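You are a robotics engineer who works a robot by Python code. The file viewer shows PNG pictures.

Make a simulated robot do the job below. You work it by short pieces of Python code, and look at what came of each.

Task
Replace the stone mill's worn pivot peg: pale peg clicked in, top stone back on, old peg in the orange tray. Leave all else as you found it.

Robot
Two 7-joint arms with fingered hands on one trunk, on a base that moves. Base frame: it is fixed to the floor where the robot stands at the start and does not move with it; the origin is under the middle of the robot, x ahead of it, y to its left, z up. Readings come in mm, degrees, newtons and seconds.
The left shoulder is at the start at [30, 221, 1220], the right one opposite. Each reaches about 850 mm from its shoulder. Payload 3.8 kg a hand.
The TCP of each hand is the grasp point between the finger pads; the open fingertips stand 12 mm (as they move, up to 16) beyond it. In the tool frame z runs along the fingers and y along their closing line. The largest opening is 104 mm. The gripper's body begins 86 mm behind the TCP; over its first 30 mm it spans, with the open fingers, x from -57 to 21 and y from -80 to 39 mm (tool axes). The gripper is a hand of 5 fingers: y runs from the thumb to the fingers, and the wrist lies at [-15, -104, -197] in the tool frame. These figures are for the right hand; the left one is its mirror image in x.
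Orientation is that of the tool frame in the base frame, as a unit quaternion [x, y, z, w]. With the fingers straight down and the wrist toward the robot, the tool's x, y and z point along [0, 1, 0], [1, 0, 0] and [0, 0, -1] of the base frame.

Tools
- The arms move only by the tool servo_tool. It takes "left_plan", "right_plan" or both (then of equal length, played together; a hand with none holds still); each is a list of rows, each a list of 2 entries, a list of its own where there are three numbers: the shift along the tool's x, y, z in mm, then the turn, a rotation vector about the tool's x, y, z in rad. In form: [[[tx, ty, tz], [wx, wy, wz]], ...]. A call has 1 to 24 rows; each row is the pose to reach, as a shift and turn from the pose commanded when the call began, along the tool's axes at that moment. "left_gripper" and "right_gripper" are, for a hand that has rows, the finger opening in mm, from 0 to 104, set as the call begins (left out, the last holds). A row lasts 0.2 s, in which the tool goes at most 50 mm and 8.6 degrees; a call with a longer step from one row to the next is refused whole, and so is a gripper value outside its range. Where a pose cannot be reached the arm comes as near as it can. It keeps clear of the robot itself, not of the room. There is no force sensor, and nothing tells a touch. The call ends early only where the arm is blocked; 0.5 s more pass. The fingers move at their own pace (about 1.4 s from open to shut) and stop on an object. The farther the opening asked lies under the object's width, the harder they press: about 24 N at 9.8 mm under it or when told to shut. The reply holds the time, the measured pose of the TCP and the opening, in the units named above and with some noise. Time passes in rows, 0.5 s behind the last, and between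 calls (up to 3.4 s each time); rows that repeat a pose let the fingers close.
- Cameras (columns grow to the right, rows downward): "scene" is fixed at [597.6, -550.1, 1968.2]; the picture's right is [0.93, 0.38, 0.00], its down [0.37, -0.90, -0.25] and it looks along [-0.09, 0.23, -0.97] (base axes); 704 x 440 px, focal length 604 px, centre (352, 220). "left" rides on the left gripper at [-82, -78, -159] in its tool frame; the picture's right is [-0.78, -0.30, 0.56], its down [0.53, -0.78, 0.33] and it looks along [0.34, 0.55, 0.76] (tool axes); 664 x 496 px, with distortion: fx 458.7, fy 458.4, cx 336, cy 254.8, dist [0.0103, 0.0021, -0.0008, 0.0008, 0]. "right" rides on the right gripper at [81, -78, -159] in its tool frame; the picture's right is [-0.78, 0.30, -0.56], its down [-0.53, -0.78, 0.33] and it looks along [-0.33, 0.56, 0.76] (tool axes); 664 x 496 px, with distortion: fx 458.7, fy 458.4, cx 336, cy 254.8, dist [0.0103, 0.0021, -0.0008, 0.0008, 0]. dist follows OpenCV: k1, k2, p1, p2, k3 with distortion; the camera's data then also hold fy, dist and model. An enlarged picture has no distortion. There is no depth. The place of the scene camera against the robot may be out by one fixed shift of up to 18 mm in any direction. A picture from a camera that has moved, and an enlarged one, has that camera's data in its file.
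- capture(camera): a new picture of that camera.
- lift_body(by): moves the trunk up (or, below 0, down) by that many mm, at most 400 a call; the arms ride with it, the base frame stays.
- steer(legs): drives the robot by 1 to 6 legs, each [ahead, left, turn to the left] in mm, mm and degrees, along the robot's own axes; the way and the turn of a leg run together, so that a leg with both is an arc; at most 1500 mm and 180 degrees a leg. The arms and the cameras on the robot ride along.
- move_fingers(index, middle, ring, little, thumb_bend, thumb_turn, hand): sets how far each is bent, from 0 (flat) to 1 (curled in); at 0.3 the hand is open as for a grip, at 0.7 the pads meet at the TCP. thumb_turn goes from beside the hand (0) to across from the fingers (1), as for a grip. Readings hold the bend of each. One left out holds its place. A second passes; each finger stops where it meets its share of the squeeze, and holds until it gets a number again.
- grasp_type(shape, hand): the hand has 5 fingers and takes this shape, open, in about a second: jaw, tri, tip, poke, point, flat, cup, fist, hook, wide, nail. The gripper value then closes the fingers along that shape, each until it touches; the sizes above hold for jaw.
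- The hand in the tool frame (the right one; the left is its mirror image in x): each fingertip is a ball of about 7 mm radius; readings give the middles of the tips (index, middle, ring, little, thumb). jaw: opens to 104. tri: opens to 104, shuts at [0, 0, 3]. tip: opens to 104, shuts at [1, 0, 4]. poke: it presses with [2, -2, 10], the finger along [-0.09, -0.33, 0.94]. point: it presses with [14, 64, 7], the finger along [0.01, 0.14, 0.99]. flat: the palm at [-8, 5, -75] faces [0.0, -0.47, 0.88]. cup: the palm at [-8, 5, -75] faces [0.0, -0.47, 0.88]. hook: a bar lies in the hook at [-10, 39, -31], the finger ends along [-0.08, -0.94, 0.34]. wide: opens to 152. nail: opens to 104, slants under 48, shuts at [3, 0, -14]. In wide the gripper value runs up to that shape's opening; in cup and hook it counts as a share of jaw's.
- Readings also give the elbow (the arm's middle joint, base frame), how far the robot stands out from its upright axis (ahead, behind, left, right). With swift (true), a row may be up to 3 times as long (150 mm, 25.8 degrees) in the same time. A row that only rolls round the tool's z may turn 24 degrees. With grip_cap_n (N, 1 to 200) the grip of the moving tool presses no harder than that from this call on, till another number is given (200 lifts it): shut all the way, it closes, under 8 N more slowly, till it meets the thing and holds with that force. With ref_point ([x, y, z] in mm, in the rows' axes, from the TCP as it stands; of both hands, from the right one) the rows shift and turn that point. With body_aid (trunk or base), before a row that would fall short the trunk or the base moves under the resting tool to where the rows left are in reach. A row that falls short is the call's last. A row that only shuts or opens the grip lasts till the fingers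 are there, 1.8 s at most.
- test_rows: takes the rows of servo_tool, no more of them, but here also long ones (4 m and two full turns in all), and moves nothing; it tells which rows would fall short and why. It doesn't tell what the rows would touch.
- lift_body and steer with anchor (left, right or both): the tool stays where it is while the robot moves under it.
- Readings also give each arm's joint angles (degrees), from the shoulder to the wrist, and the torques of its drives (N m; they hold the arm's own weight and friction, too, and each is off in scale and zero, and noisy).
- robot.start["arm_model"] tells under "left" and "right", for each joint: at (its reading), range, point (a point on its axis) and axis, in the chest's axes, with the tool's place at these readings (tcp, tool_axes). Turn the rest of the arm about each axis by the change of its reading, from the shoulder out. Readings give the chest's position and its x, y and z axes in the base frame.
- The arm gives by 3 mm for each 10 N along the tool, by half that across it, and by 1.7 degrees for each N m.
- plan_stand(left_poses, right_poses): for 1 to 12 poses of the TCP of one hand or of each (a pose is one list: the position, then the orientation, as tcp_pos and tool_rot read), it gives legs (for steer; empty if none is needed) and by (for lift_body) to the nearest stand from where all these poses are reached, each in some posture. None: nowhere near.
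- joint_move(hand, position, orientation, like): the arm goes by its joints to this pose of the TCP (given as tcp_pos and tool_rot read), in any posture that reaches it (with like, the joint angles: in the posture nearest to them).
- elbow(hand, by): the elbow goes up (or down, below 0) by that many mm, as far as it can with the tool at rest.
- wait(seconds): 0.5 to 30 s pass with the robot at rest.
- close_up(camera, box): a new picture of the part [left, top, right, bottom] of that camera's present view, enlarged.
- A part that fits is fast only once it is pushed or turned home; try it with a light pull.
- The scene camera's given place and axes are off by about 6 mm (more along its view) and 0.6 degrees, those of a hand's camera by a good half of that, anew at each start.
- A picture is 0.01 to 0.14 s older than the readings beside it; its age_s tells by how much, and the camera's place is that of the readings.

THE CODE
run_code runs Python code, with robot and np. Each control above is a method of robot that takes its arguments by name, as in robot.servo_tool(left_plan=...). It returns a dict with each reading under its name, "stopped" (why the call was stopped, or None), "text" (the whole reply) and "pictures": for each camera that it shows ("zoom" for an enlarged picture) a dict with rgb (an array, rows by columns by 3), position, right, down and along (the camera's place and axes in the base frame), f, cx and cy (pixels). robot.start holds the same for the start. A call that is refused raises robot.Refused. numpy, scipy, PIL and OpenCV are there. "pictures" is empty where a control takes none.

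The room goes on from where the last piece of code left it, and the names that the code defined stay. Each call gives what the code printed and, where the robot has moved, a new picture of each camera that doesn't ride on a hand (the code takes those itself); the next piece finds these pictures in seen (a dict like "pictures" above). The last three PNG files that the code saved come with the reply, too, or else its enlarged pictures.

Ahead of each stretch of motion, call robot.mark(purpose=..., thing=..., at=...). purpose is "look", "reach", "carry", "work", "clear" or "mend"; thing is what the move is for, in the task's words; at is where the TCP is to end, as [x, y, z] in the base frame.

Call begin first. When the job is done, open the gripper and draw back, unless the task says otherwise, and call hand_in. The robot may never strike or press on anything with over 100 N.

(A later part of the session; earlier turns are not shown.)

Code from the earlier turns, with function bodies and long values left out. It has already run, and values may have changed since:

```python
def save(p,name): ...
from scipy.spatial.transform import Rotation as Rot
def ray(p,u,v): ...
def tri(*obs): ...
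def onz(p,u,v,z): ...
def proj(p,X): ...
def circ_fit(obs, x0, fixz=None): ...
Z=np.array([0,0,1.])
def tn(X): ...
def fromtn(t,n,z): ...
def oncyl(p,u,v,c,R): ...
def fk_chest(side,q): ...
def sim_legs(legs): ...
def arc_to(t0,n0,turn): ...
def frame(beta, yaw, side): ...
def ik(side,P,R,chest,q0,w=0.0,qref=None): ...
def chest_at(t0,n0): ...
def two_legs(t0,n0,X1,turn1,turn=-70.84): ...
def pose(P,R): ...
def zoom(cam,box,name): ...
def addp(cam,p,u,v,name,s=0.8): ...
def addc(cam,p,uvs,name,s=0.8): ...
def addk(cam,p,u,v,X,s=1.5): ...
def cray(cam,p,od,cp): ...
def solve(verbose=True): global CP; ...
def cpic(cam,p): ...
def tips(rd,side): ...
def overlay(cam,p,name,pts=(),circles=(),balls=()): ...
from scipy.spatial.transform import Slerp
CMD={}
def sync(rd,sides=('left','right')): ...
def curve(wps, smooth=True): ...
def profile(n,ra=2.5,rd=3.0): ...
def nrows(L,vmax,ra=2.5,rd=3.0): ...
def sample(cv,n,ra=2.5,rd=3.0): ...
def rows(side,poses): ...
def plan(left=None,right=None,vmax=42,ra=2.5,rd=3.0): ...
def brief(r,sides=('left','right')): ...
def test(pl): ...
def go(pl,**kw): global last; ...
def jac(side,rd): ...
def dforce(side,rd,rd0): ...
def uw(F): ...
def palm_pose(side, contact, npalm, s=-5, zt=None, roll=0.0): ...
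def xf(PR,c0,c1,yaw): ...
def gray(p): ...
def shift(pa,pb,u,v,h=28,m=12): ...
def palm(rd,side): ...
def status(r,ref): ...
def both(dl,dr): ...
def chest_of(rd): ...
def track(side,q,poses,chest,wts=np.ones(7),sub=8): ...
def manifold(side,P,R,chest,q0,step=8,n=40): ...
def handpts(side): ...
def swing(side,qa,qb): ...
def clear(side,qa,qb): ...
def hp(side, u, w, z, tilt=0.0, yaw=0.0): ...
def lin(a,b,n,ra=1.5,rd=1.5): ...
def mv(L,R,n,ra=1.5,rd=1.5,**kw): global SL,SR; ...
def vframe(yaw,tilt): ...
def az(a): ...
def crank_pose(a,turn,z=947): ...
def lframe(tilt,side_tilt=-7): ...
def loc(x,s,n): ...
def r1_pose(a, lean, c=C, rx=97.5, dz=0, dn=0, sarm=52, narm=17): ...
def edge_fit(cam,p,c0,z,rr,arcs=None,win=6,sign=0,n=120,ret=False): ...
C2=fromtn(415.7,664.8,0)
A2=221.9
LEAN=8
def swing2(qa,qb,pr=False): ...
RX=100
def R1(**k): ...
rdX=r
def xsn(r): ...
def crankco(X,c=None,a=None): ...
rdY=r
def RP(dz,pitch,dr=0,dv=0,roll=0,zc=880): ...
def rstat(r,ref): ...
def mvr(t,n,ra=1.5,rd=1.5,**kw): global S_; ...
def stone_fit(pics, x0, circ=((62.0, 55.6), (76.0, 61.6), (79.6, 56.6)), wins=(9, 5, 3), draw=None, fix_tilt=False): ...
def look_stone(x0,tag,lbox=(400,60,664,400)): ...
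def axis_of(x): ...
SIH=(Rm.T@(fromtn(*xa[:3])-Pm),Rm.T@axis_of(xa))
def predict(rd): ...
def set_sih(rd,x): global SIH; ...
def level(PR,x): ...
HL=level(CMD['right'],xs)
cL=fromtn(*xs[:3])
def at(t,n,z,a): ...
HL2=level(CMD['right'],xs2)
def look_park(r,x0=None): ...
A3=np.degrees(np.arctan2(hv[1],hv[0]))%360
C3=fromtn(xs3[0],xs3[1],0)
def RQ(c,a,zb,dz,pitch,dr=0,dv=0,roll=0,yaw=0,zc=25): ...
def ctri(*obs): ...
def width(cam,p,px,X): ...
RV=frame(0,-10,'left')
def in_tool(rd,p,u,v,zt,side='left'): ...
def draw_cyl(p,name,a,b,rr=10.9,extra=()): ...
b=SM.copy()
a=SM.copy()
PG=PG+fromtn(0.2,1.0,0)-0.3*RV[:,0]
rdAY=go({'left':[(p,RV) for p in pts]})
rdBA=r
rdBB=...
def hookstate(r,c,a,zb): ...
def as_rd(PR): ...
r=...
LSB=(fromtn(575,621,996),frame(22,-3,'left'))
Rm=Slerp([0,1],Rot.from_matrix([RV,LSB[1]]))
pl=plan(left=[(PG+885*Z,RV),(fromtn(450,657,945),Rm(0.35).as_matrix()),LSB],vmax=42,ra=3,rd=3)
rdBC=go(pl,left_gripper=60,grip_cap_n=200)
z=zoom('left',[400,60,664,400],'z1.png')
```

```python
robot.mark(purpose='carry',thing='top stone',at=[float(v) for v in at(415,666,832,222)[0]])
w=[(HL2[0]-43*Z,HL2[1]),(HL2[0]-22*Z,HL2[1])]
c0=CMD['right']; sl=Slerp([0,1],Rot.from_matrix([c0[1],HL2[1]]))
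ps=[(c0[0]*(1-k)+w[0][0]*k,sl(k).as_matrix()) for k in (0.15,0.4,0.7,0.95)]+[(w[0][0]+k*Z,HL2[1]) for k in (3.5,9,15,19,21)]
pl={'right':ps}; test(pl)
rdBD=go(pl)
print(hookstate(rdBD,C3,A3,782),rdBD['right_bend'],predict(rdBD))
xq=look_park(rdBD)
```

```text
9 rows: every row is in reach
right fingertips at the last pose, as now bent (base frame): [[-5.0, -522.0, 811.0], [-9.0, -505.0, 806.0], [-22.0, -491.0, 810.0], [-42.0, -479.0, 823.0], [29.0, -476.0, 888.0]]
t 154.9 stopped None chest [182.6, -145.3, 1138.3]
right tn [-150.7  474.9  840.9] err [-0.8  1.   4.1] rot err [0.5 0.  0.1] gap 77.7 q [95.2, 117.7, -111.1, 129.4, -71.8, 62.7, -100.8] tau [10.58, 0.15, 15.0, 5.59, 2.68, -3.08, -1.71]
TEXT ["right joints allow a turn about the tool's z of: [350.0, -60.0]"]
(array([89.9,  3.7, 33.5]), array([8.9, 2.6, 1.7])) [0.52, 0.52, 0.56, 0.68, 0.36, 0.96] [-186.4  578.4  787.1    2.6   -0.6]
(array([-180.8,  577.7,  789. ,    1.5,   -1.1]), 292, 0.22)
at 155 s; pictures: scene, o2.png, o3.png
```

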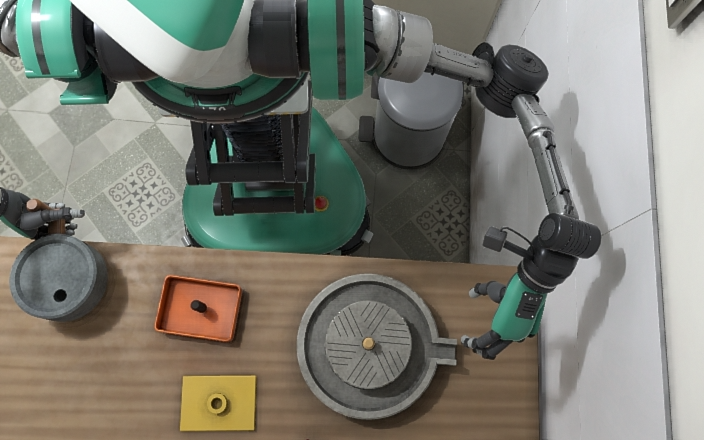

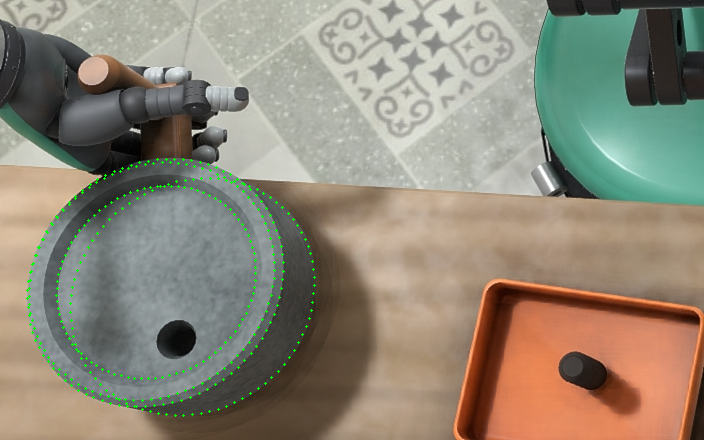

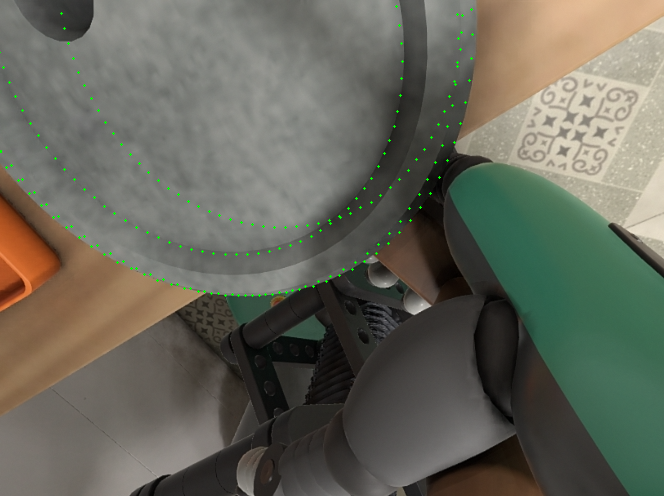

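```python
xq2=xq-np.array([0,0,0,0.9,-0.5]); set_sih(rdBD,xq2)
HB=(CMD['right'][0].copy(),CMD['right'][1].copy()); cB=fromtn(xq[0]+0.8,xq[1]-1,xq[2]-4)
def at2(t,n,z,a): return xf(HB,cB,fromtn(t,n,z),-(a-A3))
w=[at2(-135,606,845,251.5),at2(60,655,882,238),at2(290,667,894,226),at2(415,666,884,222)]
pl=plan(right=w,vmax=35,ra=4,rd=4.5); test(pl)
print([np.round(np.linalg.norm(pl['right'][i+1][0]-pl['right'][i][0])) for i in range(len(pl['right'])-1)])
print(hookstate(as_rd(w[-1]),C2,A2,884))
```

```text
21 rows: every row is in reach
right fingertips at the last pose, as now bent (base frame): [[540.0, -441.0, 907.0], [529.0, -430.0, 904.0], [511.0, -425.0, 909.0], [488.0, -428.0, 922.0], [550.0, -387.0, 982.0]]
[np.float64(13.0), np.float64(22.0), np.float64(30.0), np.float64(35.0), np.float64(35.0), np.float64(35.0), np.float64(35.0), np.float64(35.0), np.float64(35.0), np.float64(35.0), np.float64(35.0), np.float64(35.0), np.float64(35.0), np.float64(35.0), np.float64(35.0), np.float64(35.0), np.float64(27.0), np.float64(19.0), np.float64(12.0), np.float64(4.0)]
(array([88.1,  0.8, 26.9]), array([8.9, 3.2, 1.6]))
at 155 s; pictures: scene
```

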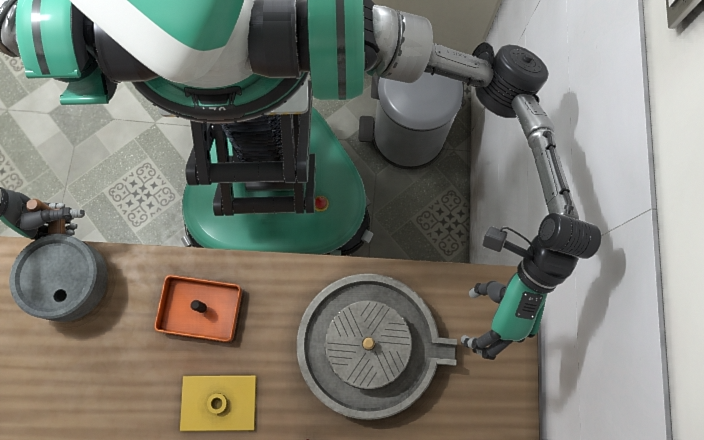

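```python
pl=plan(right=w,vmax=31,ra=4.5,rd=5); print(len(pl['right']))
if len(pl['right'])>24: pl=plan(right=w,vmax=33,ra=4.5,rd=5)
rdBE=go(pl)
print(hookstate(rdBE,C2,A2,884),rdBE['right_bend'],predict(rdBE))
xs=look_stone(predict(rdBE),'over')
```

```text
24
t 160.9 stopped None chest [187.1, -143.8, 1142.2]
right tn [380.6 564.1 936.3] err [ 0.9 -0.8  0.5] rot err [-0.6 -0.6  0.8] gap 88.0 q [97.8, 4.2, -93.1, 77.0, -66.8, 67.3, -69.6] tau [29.86, -0.46, 22.42, 0.54, 0.87, -4.41, -1.61]
TEXT ["right joints allow a turn about the tool's z of: [50.0, -90.0]"]
(array([88.2,  1.8, 27.8]), array([8. , 3.8, 1.8])) [0.5, 0.51, 0.56, 0.68, 0.34, 0.95] [414.7 665.4 884.1   1.5  -1.1]
over (array([418.7, 665.3, 880.5,  -0. ,  -1.2]), 420, 0.21)
at 161 s; pictures: scene, o1.png, o2.png, o3.png
```

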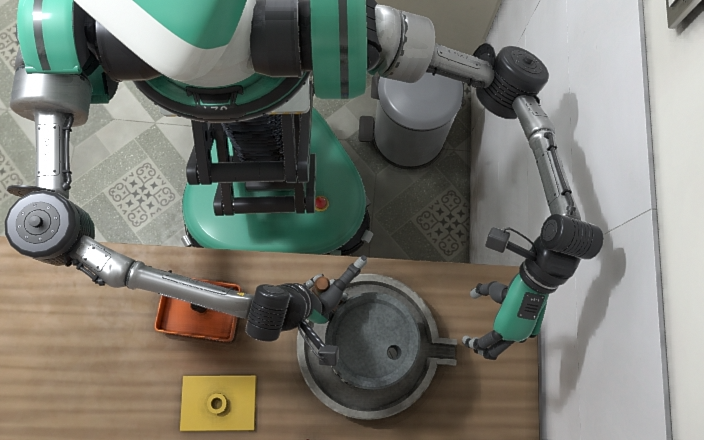

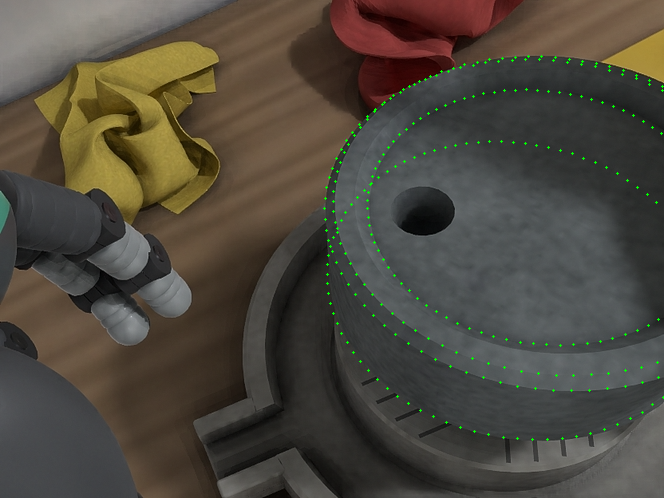

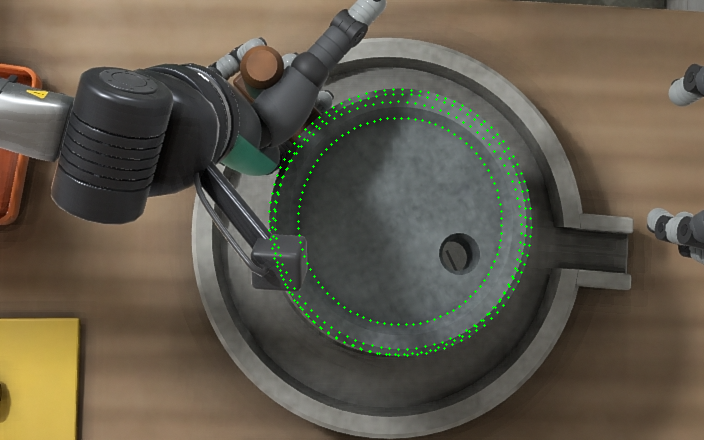

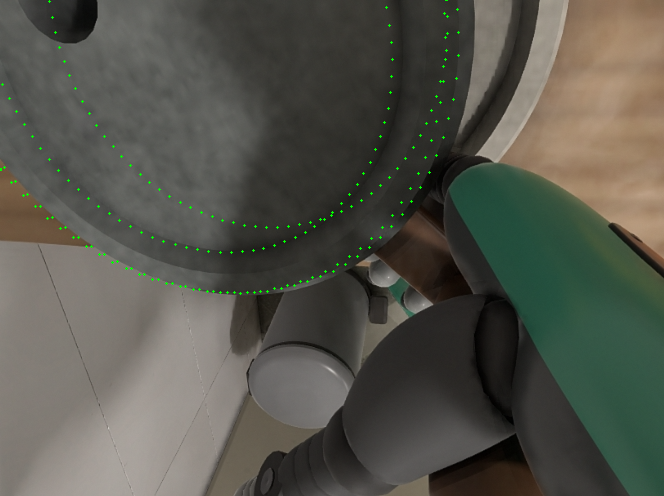

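```python
set_sih(rdBE,xs)
PL=level(CMD['right'],xs); tgt=np.array([415.2,666.0,863.0])
d=fromtn(*(tgt-xs[:3])); PL2=(PL[0]+d,PL[1])
c0=CMD['right']; sl=Slerp([0,1],Rot.from_matrix([c0[1],PL2[1]]))
ps=[(c0[0]+(PL2[0]-c0[0])*np.array([kx,kx,kz]),sl(kx).as_matrix()) for kx,kz in ((0.15,0.08),(0.45,0.3),(0.75,0.58),(0.93,0.83),(1,1))]
rdBF=go({'right':ps})
print(hookstate(rdBF,C2,A2,863),rdBF['right_bend'],predict(rdBF))
xs=look_stone(predict(rdBF),'near')
```

```text
t 162.4 stopped None chest [187.0, -143.6, 1142.2]
right tn [375.4 566.4 921.5] err [-0.8 -0.3  1.2] rot err [-0.  -0.2  0.2] gap 87.9 q [95.6, 5.0, -93.4, 76.5, -66.7, 66.4, -71.5] tau [29.31, -1.02, 22.23, 1.21, 1.08, -4.43, -1.71]
TEXT ["right joints allow a turn about the tool's z of: [50.0, -90.0]"]
(array([90.6, -2.8, 32.8]), array([7.9, 2.4, 1.7])) [0.5, 0.51, 0.56, 0.68, 0.34, 0.95] [414.4 666.6 864.3  -0.9  -0.1]
near (array([414.3, 667.4, 864.4,  -0.5,   0.1]), 427, 0.28)
at 162 s; pictures: scene, o1.png, o2.png, o3.png
```

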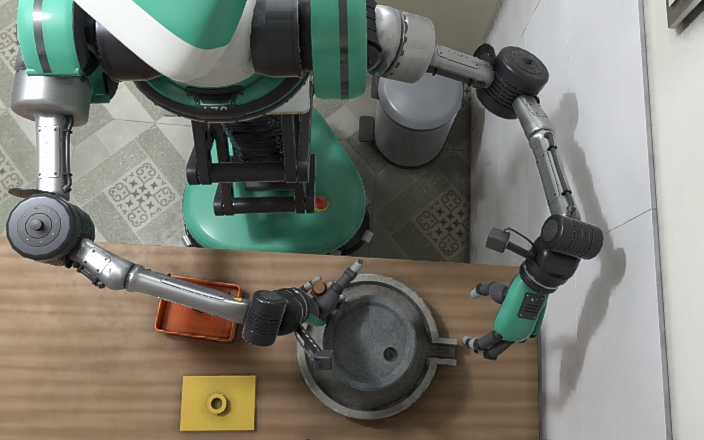

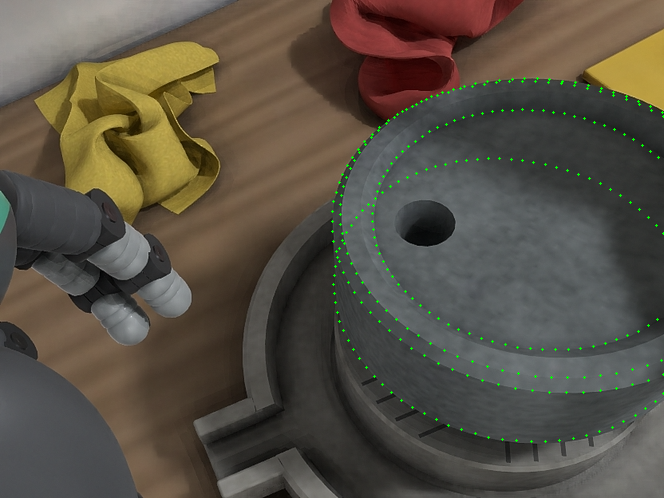

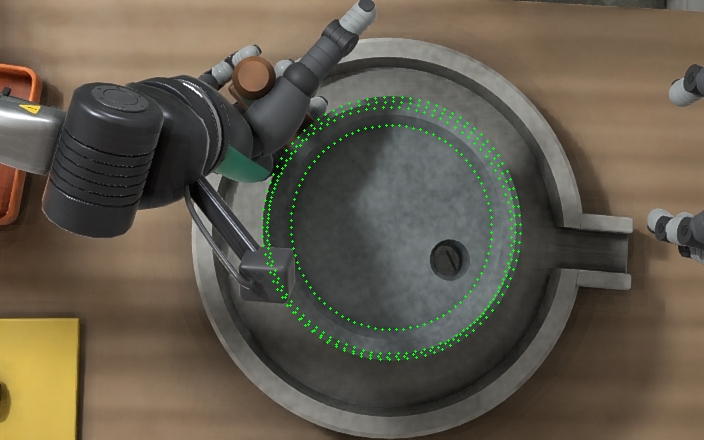

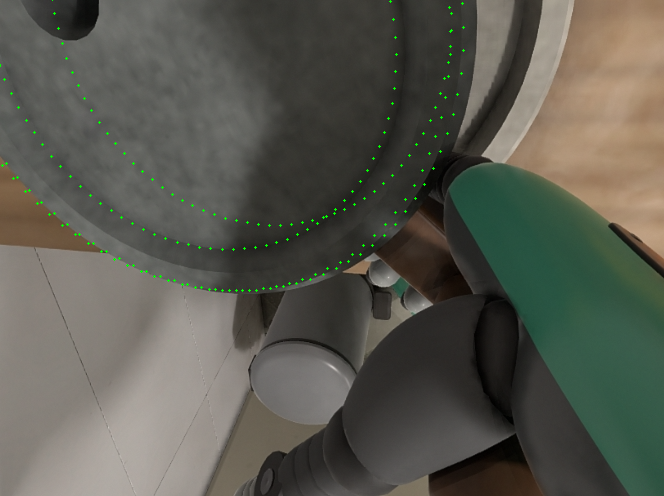

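```python
set_sih(rdBF,xs)
c0=CMD['right']; d=fromtn(0.8,-1.2,0)
ps=[(c0[0]+d*k-dz*Z,c0[1]) for k,dz in ((0.5,1.5),(1,4),(1,7),(1,10),(1,13),(1,16),(1,19),(1,21))]
rdBG=go({'right':ps})
print(hookstate(rdBG,C2,A2,843),rdBG['right_bend'],predict(rdBG),dforce('right',rdBG,rdBF))
xs=look_stone(predict(rdBG),'on peg')
```

```text
t 164.3 stopped None chest [187.1, -143.7, 1142.2]
right tn [377.3 565.6 899.5] err [0.3 0.1 0.2] rot err [-0.  -0.2  0.2] gap 88.4 q [93.6, 4.7, -94.5, 76.0, -67.9, 64.8, -72.4] tau [29.03, -1.67, 21.9, 1.68, 1.1, -4.32, -1.68]
TEXT ["right joints allow a turn about the tool's z of: [50.0, -80.0]"]
(array([89.7, -0.9, 30.8]), array([7.9, 2.4, 1.7])) [0.5, 0.51, 0.55, 0.68, 0.34, 0.95] [416.2 666.5 842.4  -0.5   0.1] (array([ 0.5, -1.3, -0.5]), [-0.13, -0.13, -0.09])
on peg (array([414.9, 666.1, 843. ,  -0.4,  -0.1]), 445, 0.23)
at 164 s; pictures: scene, o1.png, o2.png, o3.png
```

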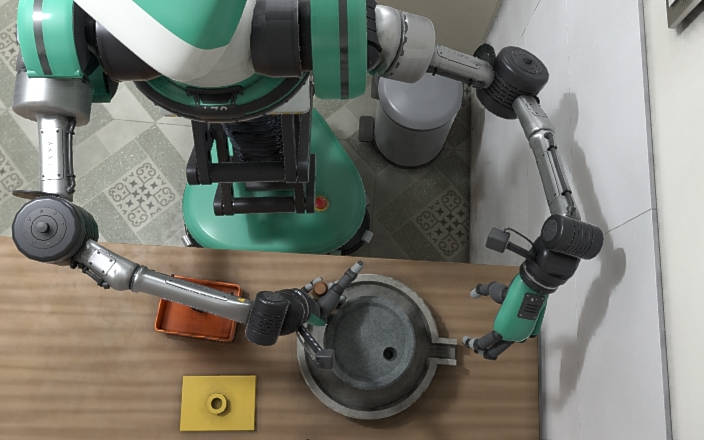

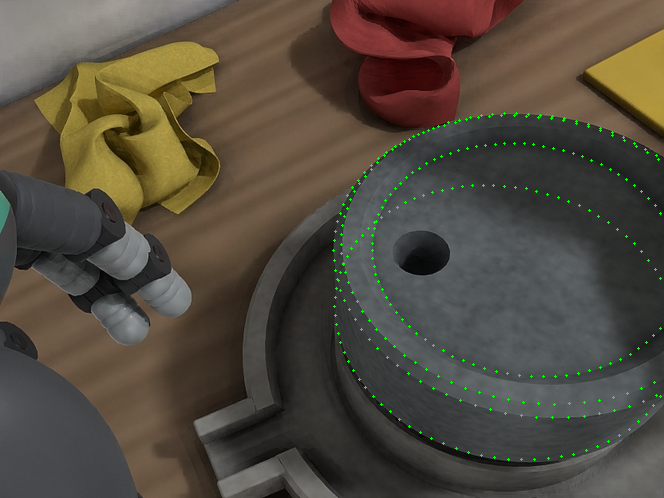

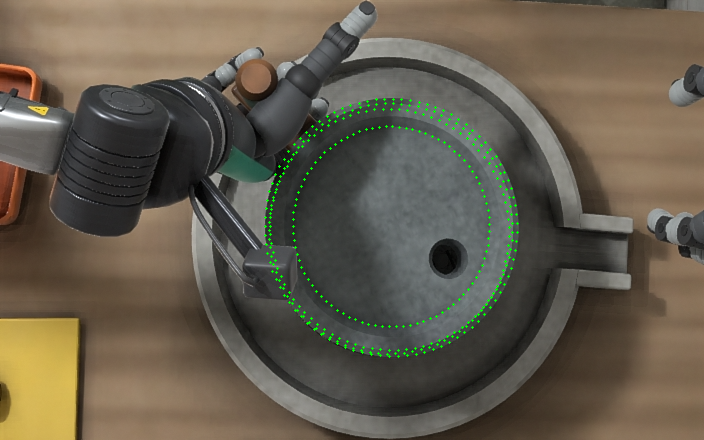

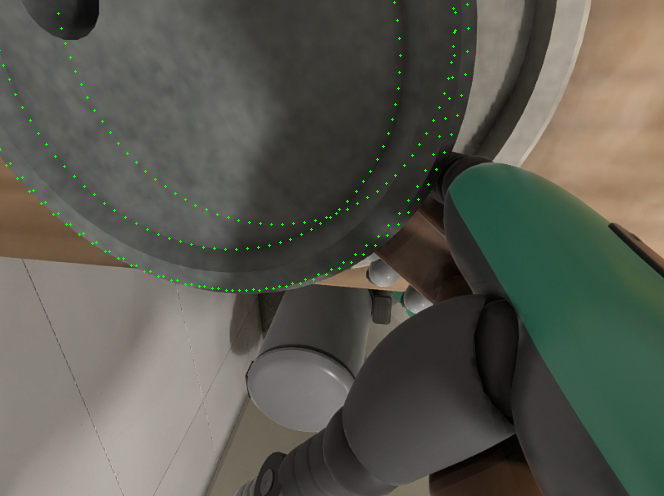

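```python
c0=CMD['right']; C4=fromtn(415,666.1,0); A4=219.8
ps=[(c0[0]-dz*Z,c0[1]) for dz in (2,5,8,10.5,12.5)]
w0=ps[-1]; w1=RQ(C4,A4,832,-9,0.3,dr=-1,dv=2,roll=0.5,yaw=0)
print(hookstate(as_rd(w0),C4,A4,832),hookstate(as_rd(w1),C4,A4,832))
sl=Slerp([0,1],Rot.from_matrix([w0[1],w1[1]]))
ps+=[(w0[0]*(1-k)+w1[0]*k,sl(k).as_matrix()) for k in (0.2,0.45,0.7,0.9,1)]
pl={'right':ps}; test(pl)
rdBH=go(pl)
print(hookstate(rdBH,C4,A4,832),rdBH['right_bend'],dforce('right',rdBH,rdY))
xs=look_stone(np.array([415,666,832,0,0.]),'seated')
```

```text
(array([90.3,  3.7, 29.1]), array([ 8.1,  2.5, -0.6])) (array([99.,  2., 16.]), array([ 0.3,  0.5, -0. ]))
10 rows: every row is in reach
right fingertips at the last pose, as now bent (base frame): [[527.0, -439.0, 843.0], [517.0, -429.0, 844.0], [500.0, -426.0, 850.0], [478.0, -428.0, 867.0], [546.0, -392.0, 933.0]]
t 166.7 stopped None chest [185.8, -142.1, 1141.4]
right tn [372.5 565.1 883.7] err [1.4 1.1 8.1] rot err [-2.4  1.6 -3.5] gap 78.5 q [92.3, 2.5, -95.4, 71.8, -67.1, 67.8, -73.3] tau [18.96, -0.69, 10.36, 0.47, 0.63, -0.87, -0.58]
TEXT ["right joints allow a turn about the tool's z of: [30.0, -90.0]"]
(array([95.7,  0.9, 26.2]), array([ 4.1,  2.9, -0.3])) [0.54, 0.52, 0.56, 0.68, 0.35, 0.98] (array([-0.3,  1.9,  5.2]), [-0.55, -0.07, 0.32])
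seated (array([414.1, 665.3, 831.2,   0.6,   0.7]), 402, 0.27)
at 167 s; pictures: scene, o1.png, o2.png, o3.png
```

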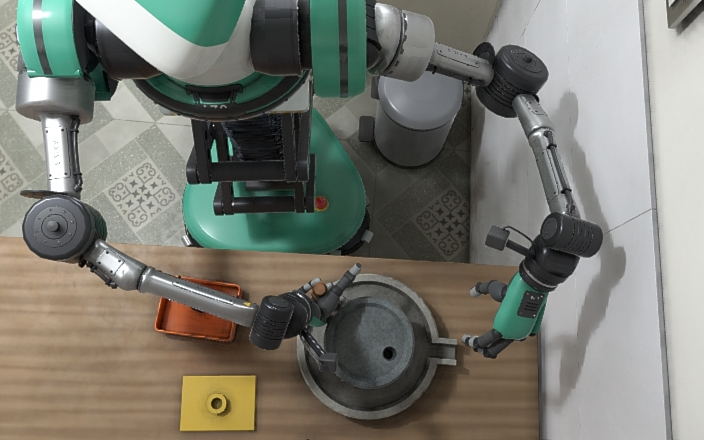

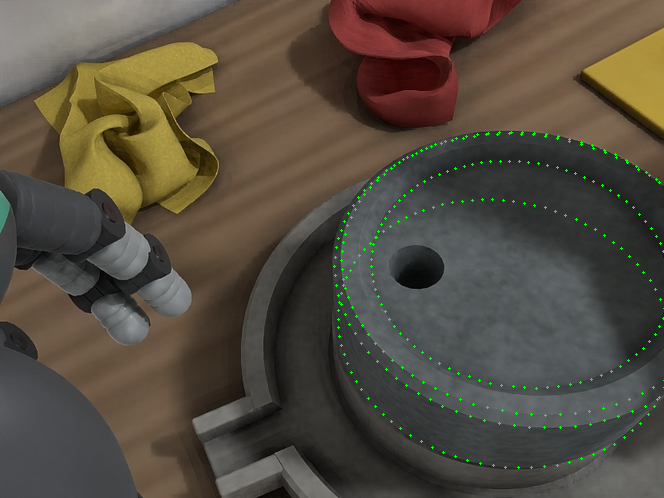

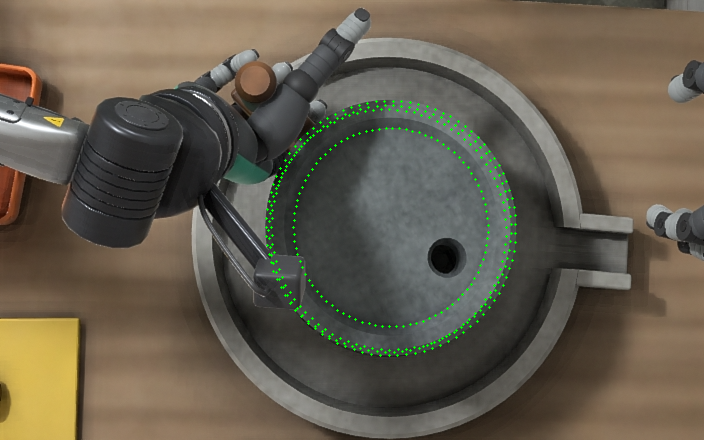

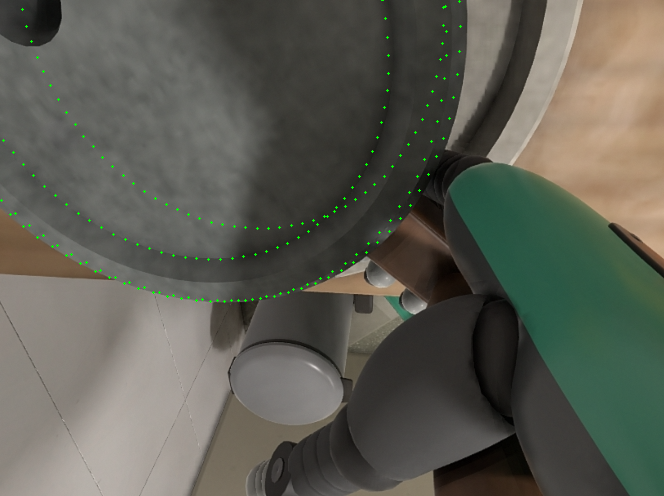

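```python
pS=zoom('scene',[270,240,420,390],'z1.png')
hp=edge_fit('scene',pS,C4+118*az(A4),962.6,13,win=8); print('handle',hp)
hh=np.array(hp[0][:2])-[415,666]; print('az',np.degrees(np.arctan2(hh[1],hh[0]))%360,np.linalg.norm(hh))
A4=float(np.degrees(np.arctan2(hh[1],hh[0]))%360) if hp[1]<0.6 else A4
c0=CMD['right']; w1=RQ(C4,A4,832,-17,-1.5,dr=0,dv=1,roll=-0.5,yaw=0)
robot.mark(purpose='clear',thing='top stone',at=[float(v) for v in RQ(C4,A4,832,125,0,dv=-55)[0]])
sl=Slerp([0,1],Rot.from_matrix([c0[1],w1[1]]))
ps=[(c0[0]*(1-k)+w1[0]*k,sl(k).as_matrix()) for k in (0.25,0.6,0.9,1)]
pl={'right':ps}; test(pl)
rdBI=go(pl)
print(hookstate(rdBI,C4,A4,832),rdBI['right_bend'],dforce('right',rdBI,rdY))
c=robot.capture(camera='right')['pictures']['right']; save(c,'z2.png')
```

```text
handle (array([326.1, 590.6,  14.1]), 1.29)
az 220.3064935002143 116.61731841238415
4 rows: every row is in reach
right fingertips at the last pose, as now bent (base frame): [[531.0, -441.0, 839.0], [517.0, -430.0, 838.0], [499.0, -426.0, 845.0], [478.0, -429.0, 860.0], [543.0, -394.0, 919.0]]
t 167.9 stopped None chest [184.9, -141.1, 1141.4]
right tn [372.5 565.4 879.8] err [ 2.5  0.4 11.4] rot err [-2.9  1.6 -3.9] gap 75.1 q [91.7, 1.6, -95.3, 69.6, -66.3, 69.3, -74.2] tau [15.77, 0.07, 6.69, -0.7, -0.42, -0.49, -0.28]
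TEXT ["right joints allow a turn about the tool's z of: [30.0, -90.0]"]
(array([95.9,  0.9, 21.8]), array([ 2.7,  2.4, -0.1])) [0.57, 0.52, 0.58, 0.68, 0.32, 0.99] (array([ 1.7,  4.2, -4.1]), [-0.19, -0.33, 0.42])
at 168 s; pictures: scene, z1.png, z2.png
```

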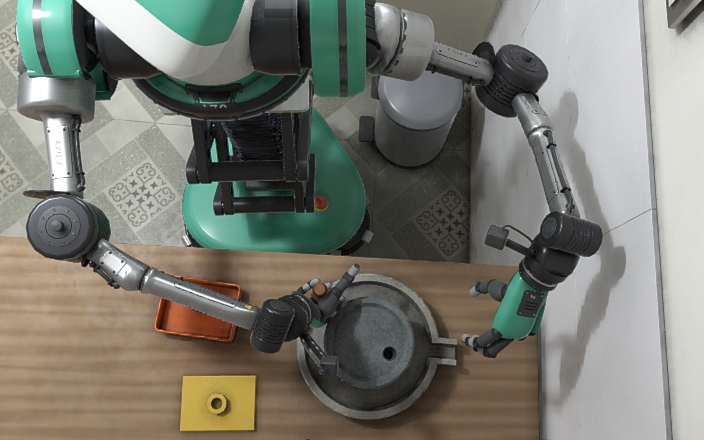

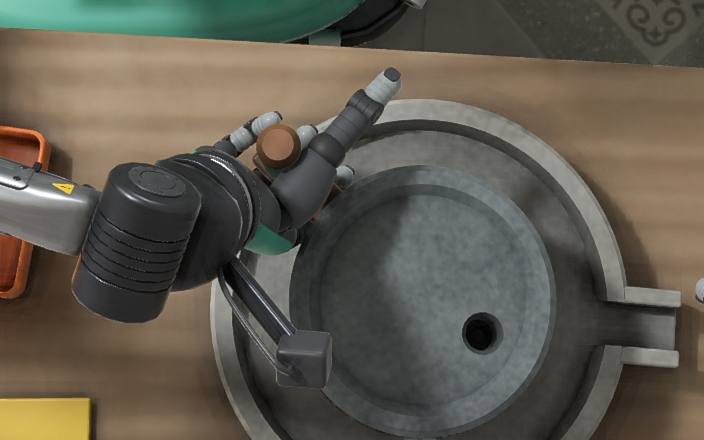

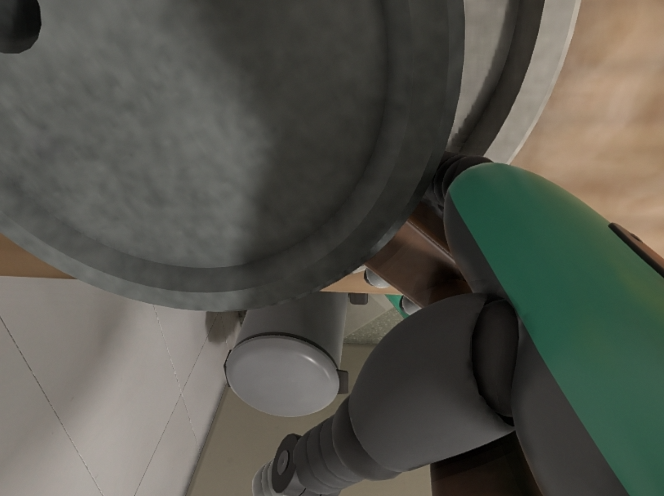

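```python
c0=CMD['right']; w1=RQ(C4,A4,832,-26,-4,dr=3,dv=-2,roll=-2,yaw=0)
sl=Slerp([0,1],Rot.from_matrix([c0[1],w1[1]]))
ps=[(c0[0]*(1-k)+w1[0]*k,sl(k).as_matrix()) for k in (0.25,0.6,0.9,1)]
pl={'right':ps}; test(pl)
rdBJ=go(pl)
print(hookstate(rdBJ,C4,A4,832),rdBJ['right_bend'],dforce('right',rdBJ,rdX))
print([crankco(x,C4,A4).tolist() for x in tips(rdBJ,'right')])
print([crankco(x,C2,A2).tolist() for x in tips(rdX,'right')])
c=robot.capture(camera='right')['pictures']['right']; save(c,'z2.png')
```

```text
4 rows: every row is in reach
right fingertips at the last pose, as now bent (base frame): [[527.0, -442.0, 832.0], [513.0, -431.0, 830.0], [496.0, -428.0, 838.0], [475.0, -432.0, 854.0], [540.0, -398.0, 910.0]]
t 170.0 stopped None chest [185.1, -142.5, 1141.8]
right tn [366.5 566.4 861.1] err [ 0.2 -0.4  0.5] rot err [-0.   0.   0.2] gap 76.6 q [87.9, -1.9, -94.7, 59.7, -61.8, 75.7, -78.4] tau [15.73, -1.23, 6.17, 1.32, 0.48, -0.23, -0.03]
TEXT ["right joints allow a turn about the tool's z of: [30.0, -90.0]"]
(array([103.2,  -1.6,  -0.5]), array([-4.2, -2. , -0.1])) [0.57, 0.52, 0.58, 0.68, 0.35, 1.0] (array([-3.2, -4.8, -0.3]), [-0.79, 0.52, -0.93])
[[95.2, 19.6, 832.3], [113.7, 25.3, 830.0], [131.1, 20.2, 838.8], [149.1, 11.0, 854.2], [100.5, 64.8, 911.5]]
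[[91.2, -24.2, 844.6], [109.2, -19.8, 838.9], [127.2, -22.6, 846.8], [147.0, -33.0, 860.6], [93.9, 24.5, 920.1]]
at 170 s; pictures: scene, z2.png
```

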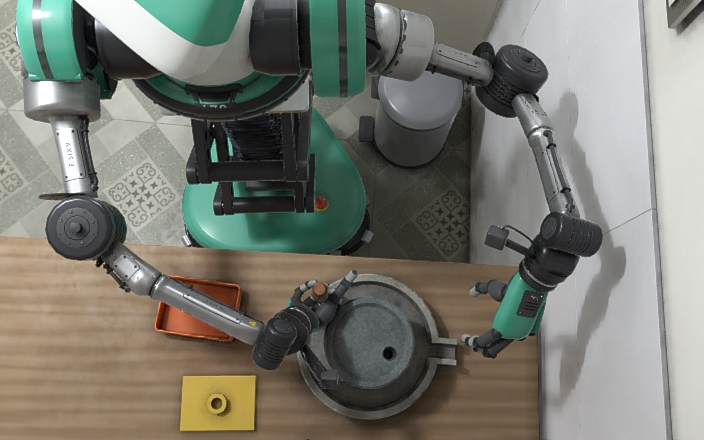

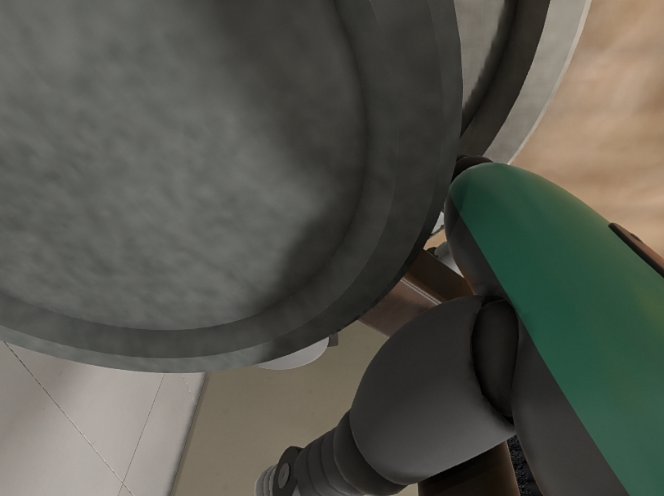

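```python
A4=220.0
w=[RQ(C4,A4,832,-21,-2,dr=2,dv=-20,roll=-1),RQ(C4,A4,832,-18,-0.5,dr=1,dv=-45),RQ(C4,A4,832,5,0,dr=0.5,dv=-53),RQ(C4,A4,832,60,0,dv=-56),RQ(C4,A4,832,128,0,dv=-62)]
up=w[-1]
w.append(xf(up,up[0],up[0]+fromtn(-90,0,28),-6)); w.append(xf(up,up[0],up[0]+fromtn(-270,-35,35),-18))
# slow through the slide, faster once clear
e,PP,RR=curve([CMD['right']]+w)
sp=[5,11,14,14,14,14,16,22,30,38,42,44,44,44,44,44,44,40,30,18,7]
s=np.cumsum(sp); print(e[-1],s[-1]); k=e[-1]-s[-1]
sp=np.array(sp,float); sp[9:]*=(sp[9:].sum()+k)/sp[9:].sum(); s=np.clip(np.cumsum(sp),0,e[-1]); print(sp)
ps=list(zip(np.c_[[np.interp(s,e,PP[:,k]) for k in range(3)]].T,Slerp(e,RR)(s).as_matrix()))
for p in ps: print(hookstate(as_rd(p),C4,A4,832))
plx={'right':ps}; test(plx)
```

```text
471.5554427001088 579
[ 5.  11.  14.  14.  14.  14.  16.  22.  30.  28.7 31.7 33.2 33.2 33.2
 33.2 33.2 33.2 30.2 22.7 13.6  5.3]
(array([102.7,  -7.3,   0.7]), array([-3.4, -1.7,  0.1]))
(array([102.1, -18.3,   3.7]), array([-2.2, -1.1, -0. ]))
(array([101.6, -32.5,   5.3]), array([-1.3, -0.6, -0. ]))
(array([100.9, -46.4,   8. ]), array([-0.4, -0. ,  0. ]))
(array([100.7, -51.5,  20.9]), array([-0.2, -0. ,  0. ]))
(array([100.4, -53.5,  34.7]), array([0., 0., 0.]))
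(array([100.3, -54.5,  50.7]), array([0., 0., 0.]))
(array([100.1, -55.3,  72.7]), array([0., 0., 0.]))
(array([ 99.9, -57.1, 102.6]), array([0., 0., 0.]))
(array([ 99.9, -59. , 131.3]), array([0., 0., 0.]))
(array([104.5, -66.9, 160.3]), array([ 0.,  0., -1.]))
(array([129.2, -87.5, 172.2]), array([ 0. ,  0. , -3.1]))
(array([ 156.1, -107.7,  178.6]), array([ 0. , -0. , -4.8]))
(array([ 185. , -126.2,  181.9]), array([ 0. ,  0. , -6.8]))
(array([ 214.9, -143.8,  184.1]), array([ 0. ,  0. , -9.1]))
(array([ 245.1, -160.6,  185.7]), array([ -0. ,  -0. , -11.3]))
(array([ 275.8, -176.5,  186.9]), array([  0. ,   0. , -13.4]))
(array([ 304.2, -189.9,  187.6]), array([  0. ,   0. , -15.4]))
(array([ 325.9, -199.2,  187.9]), array([ -0. ,  -0. , -16.8]))
(array([ 339. , -204.4,  188. ]), array([ -0. ,  -0. , -17.7]))
(array([ 344.2, -206.4,  188. ]), array([ -0.,  -0., -18.]))
21 rows: every row is in reach
right fingertips at the last pose, as now bent (base frame): [[234.0, -552.0, 1021.0], [223.0, -537.0, 1017.0], [207.0, -528.0, 1025.0], [186.0, -524.0, 1039.0], [256.0, -507.0, 1098.0]]
at 170 s; pictures: scene
```

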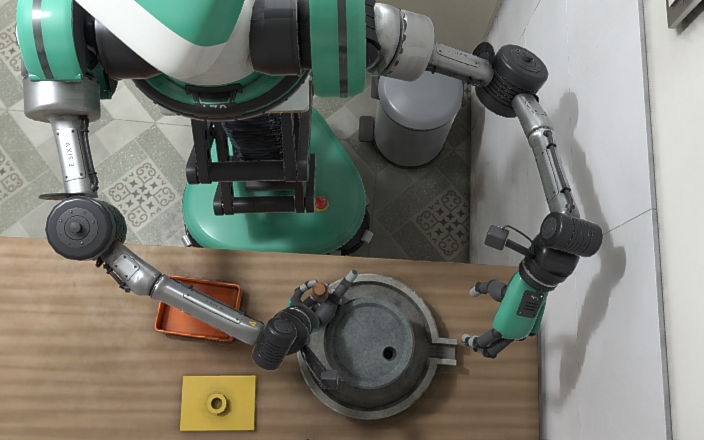

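```python
robot.mark(purpose='clear',thing='top stone',at=[float(v) for v in plx['right'][-1][0]])
rdBK=go(plx)
pS=zoom('scene',[270,240,450,420],'z1.png')
pL=robot.capture(camera='left')['pictures']['left']; save(pL,'z2.png')
pR=robot.capture(camera='right')['pictures']['right']; save(pR,'z3.png')
```

```text
t 174.6 stopped None chest [184.8, -142.6, 1141.5]
right tn [  58.9  578.1 1048.2] err [-0.5  0.7  0.2] rot err [-0.2  0.4 -0. ] gap 76.6 q [104.7, 63.1, -83.3, 111.7, -53.1, 86.5, -65.7] tau [11.2, -0.59, 6.81, -0.67, 0.51, -0.26, -0.16]
TEXT ["right joints allow a turn about the tool's z of: [270.0, -80.0]"]
at 175 s; pictures: scene, z1.png, z2.png, z3.png
```

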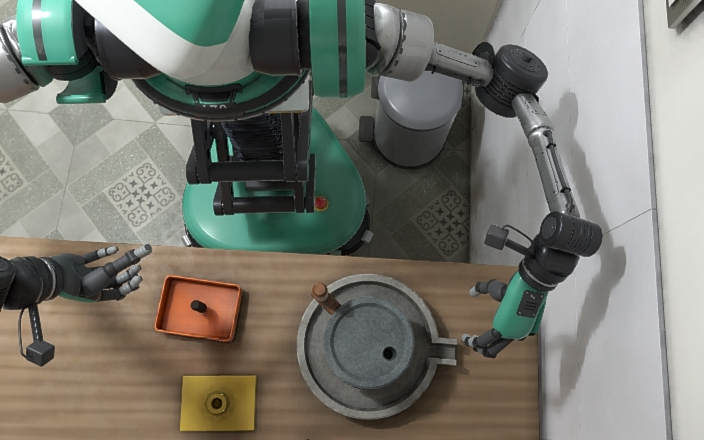

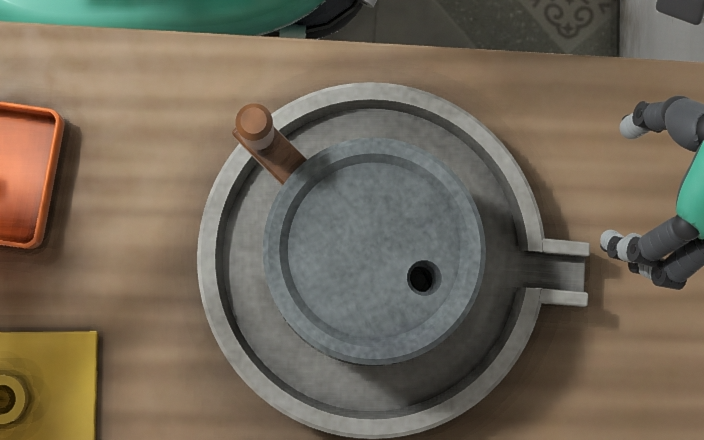

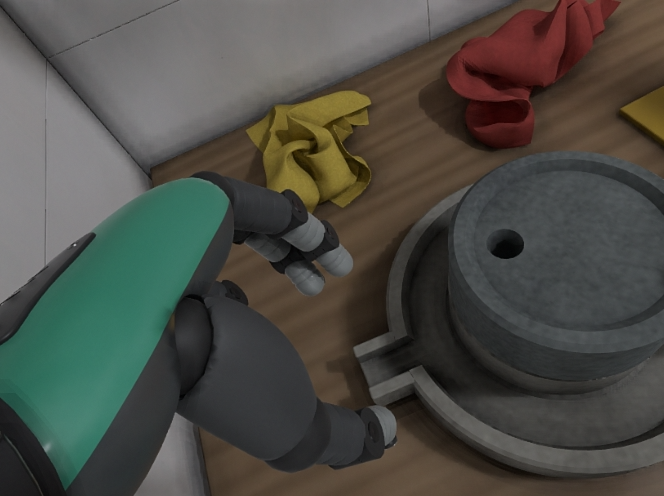

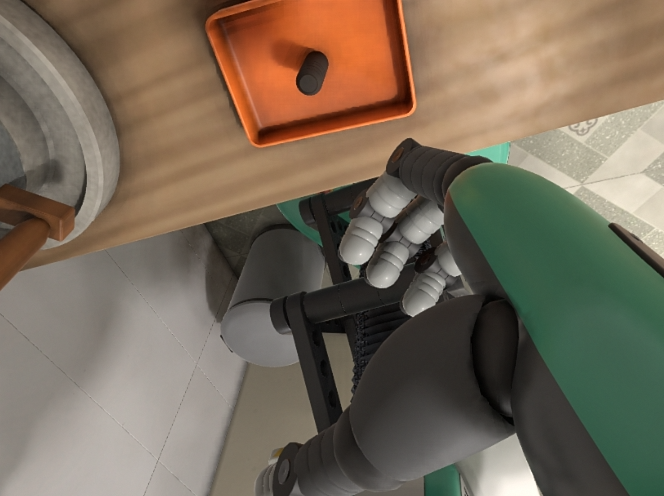

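```python
a_=zoom('left',(400,60,664,400),'o1.png'); pS=zoom('scene',[270,240,450,420],'o2.png')
res=stone_fit([('left',a_,None),('scene',pS,None)],np.array([415,666,832,0,0.]),wins=(12,6,3),draw=['o1.png','o2.png']); print(res)
q=cpic('scene',pS); H=tn(onz(q,254,120,962.6)); print('handle',H); hh=H[:2]-res[0][:2]; A5=float(np.degrees(np.arctan2(hh[1],hh[0]))%360); print(A5,np.linalg.norm(hh))
C5=fromtn(res[0][0],res[0][1],0)
def HP(a,z,beta=0,k=1.0,y0=0): return (C5+118*az(a)+z*Z, frame(beta,y0+k*(180-a),'left'))
for beta in (0,12):
  for k,y0 in ((1,0),(0.6,-10)):
    Rm=Slerp([0,1],Rot.from_matrix([CMD['left'][1],HP(A5,0,beta,k,y0)[1]]))
    ws=[(fromtn(440,600,1012),Rm(0.55).as_matrix()),HP(A5,1005,beta,k,y0),HP(A5,940,beta,k,y0)]+[HP(a,940,beta,k,y0) for a in np.linspace(A5,156.4,6)[1:]]+[HP(156.4,1000,beta,k,y0)]
    print(beta,k,y0); test({'left':ws})
```

```text
(array([414.6, 665.5, 832.5,  -0.1,  -0.2]), 554, 0.18)
handle [326.  587.5 962.6]
221.3844572024443 118.00217380880422
0 1 0
9 rows: every row is in reach
left fingertips at the last pose, as now bent (base frame): [[541.0, -606.0, 995.0], [554.0, -595.0, 995.0], [536.0, -551.0, 1055.0], [544.0, -542.0, 1061.0], [496.0, -544.0, 996.0]]
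0 0.6 -10
9 rows: every row is in reach
left fingertips at the last pose, as now bent (base frame): [[529.0, -610.0, 995.0], [544.0, -604.0, 995.0], [543.0, -556.0, 1055.0], [554.0, -551.0, 1061.0], [507.0, -537.0, 996.0]]
12 1 0
9 rows: every row is in reach
left fingertips at the last pose, as now bent (base frame): [[541.0, -606.0, 997.0], [553.0, -595.0, 994.0], [544.0, -543.0, 1049.0], [553.0, -534.0, 1052.0], [496.0, -544.0, 996.0]]
12 0.6 -10
9 rows: every row is in reach
left fingertips at the last pose, as now bent (base frame): [[528.0, -611.0, 997.0], [544.0, -604.0, 994.0], [553.0, -552.0, 1049.0], [565.0, -546.0, 1052.0], [507.0, -537.0, 996.0]]
at 175 s; pictures: scene, o1.png, o2.png
```

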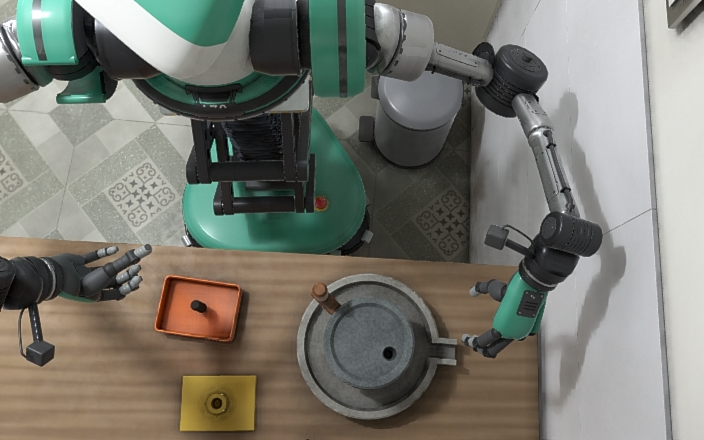

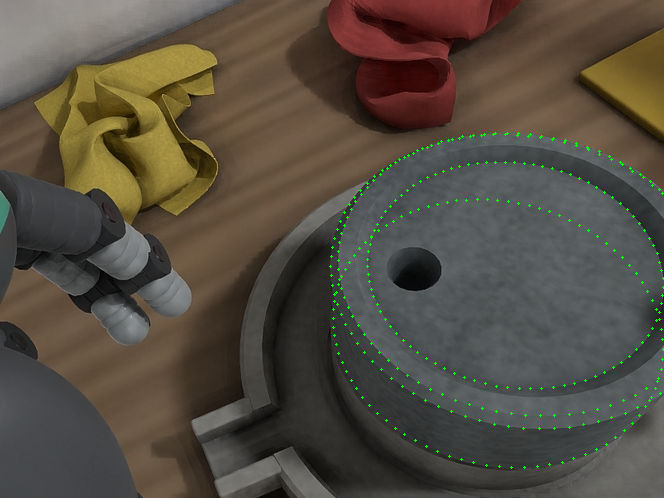

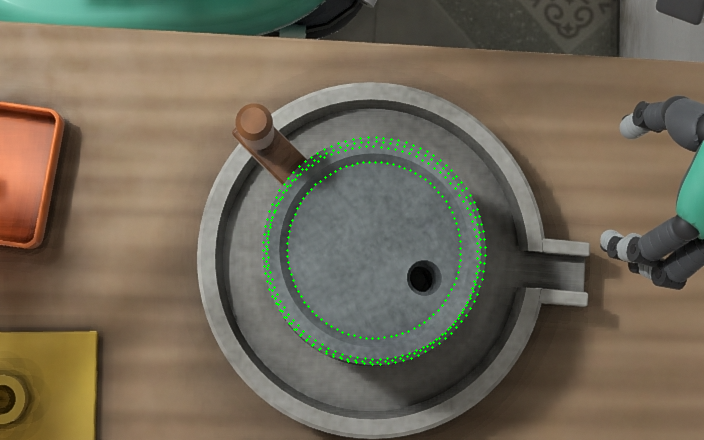

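```python
def HP(a,z,dx=0.3): 
    R=frame(0,180-a,'left'); return (C5+118*az(a)+z*Z-dx*R[:,0],R)
g=HP(A5,938)
robot.mark(purpose='reach',thing="top stone's crank handle",at=[float(v) for v in g[0]])
Rm=Slerp([0,1],Rot.from_matrix([CMD['left'][1],g[1]]))
pl=plan(left=[(fromtn(450,602,1010),Rm(0.55).as_matrix()),(g[0]+62*Z+fromtn(18,2,0),Rm(0.96).as_matrix()),(g[0]+36*Z,g[1]),g],vmax=34,ra=3,rd=5)
for p in pl['left']: print(tn(p[0]))
test(pl)
rdBL=go(pl,left_gripper=58)
z=zoom('left',[260,250,460,450],'z1.png')
print(rdBL['left_fingertips'])
```

```text
[570.5 620.2 997.1]
[ 557.   617.9 1000.1]
[ 533.9  614.2 1004.1]
[ 505.5  609.9 1007.6]
[ 476.3  605.7 1009.5]
[ 446.3  601.5 1010. ]
[ 414.5  597.5 1009. ]
[ 382.8  593.7 1006.6]
[ 352.4  590.3 1002.1]
[331.  587.9 988.2]
[325.8 587.3 966.8]
[325.8 587.3 950.8]
[325.8 587.3 941.2]
[325.8 587.3 938. ]
14 rows: every row is in reach
left fingertips at the last pose, as now bent (base frame): [[478.0, -479.0, 933.0], [493.0, -485.0, 933.0], [526.0, -451.0, 993.0], [537.0, -454.0, 999.0], [515.0, -412.0, 934.0]]
t 177.7 stopped None chest [185.0, -142.6, 1141.4]
left tn [325.7 586.3 936.8] err [-0.1 -1.  -1.2] rot err [-0.1 -0.1  0.3] gap 58.3 q [37.6, 61.2, -23.5, 131.7, 72.9, -75.3, 4.8] tau [9.45, 4.84, 7.26, 2.0, -0.13, 0.77, -0.06]
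TEXT ["left joints allow a turn about the tool's z of: [190.0, -140.0]"]
[[-7.7, 36.2, 4.3], [8.1, 36.3, 3.4], [24.3, -6.7, -55.9], [36.8, -8.0, -62.0], [-0.7, -37.1, 2.9]]
at 178 s; pictures: scene, z1.png
```

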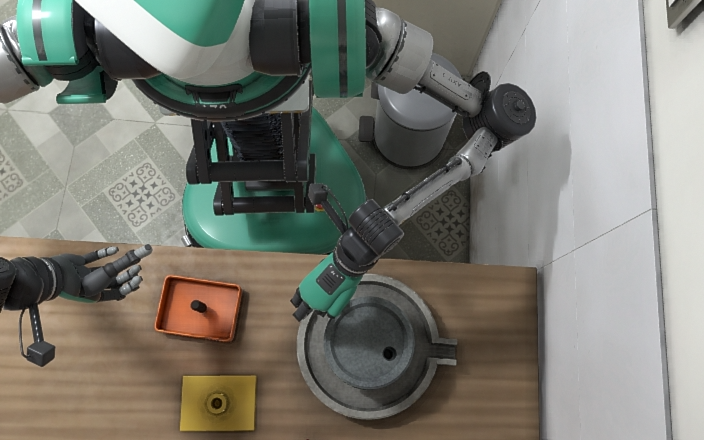

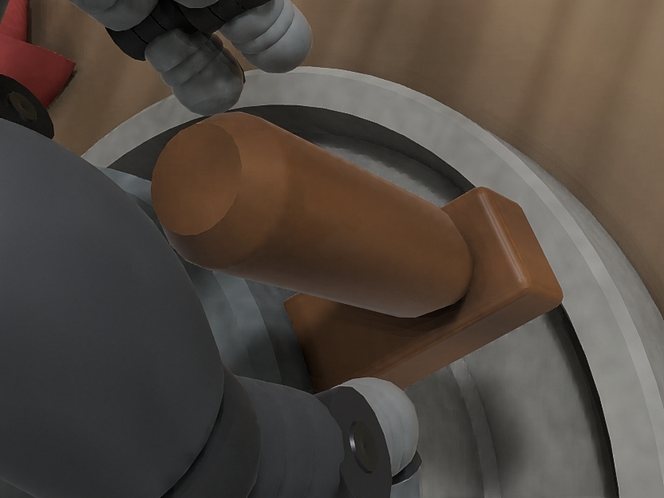

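```python
print(in_tool(rdBL,z,198,179,rdBL['left_tcp_pos'][2]-962.6), in_tool(rdBL,z,420,258,rdBL['left_tcp_pos'][2]-875.6))
arc=[HP(a,938) for a in A5+(156.4-1.5-A5)*profile(15,3,3.5)]
test({'left':arc})
```

```text
[ -0.6  -0.4 -25.8] [ 3.5  4.4 61.2]
15 rows: every row is in reach
left fingertips at the last pose, as now bent (base frame): [[544.0, -607.0, 933.0], [555.0, -596.0, 933.0], [538.0, -553.0, 993.0], [546.0, -544.0, 999.0], [499.0, -549.0, 934.0]]
at 178 s; pictures: scene
```

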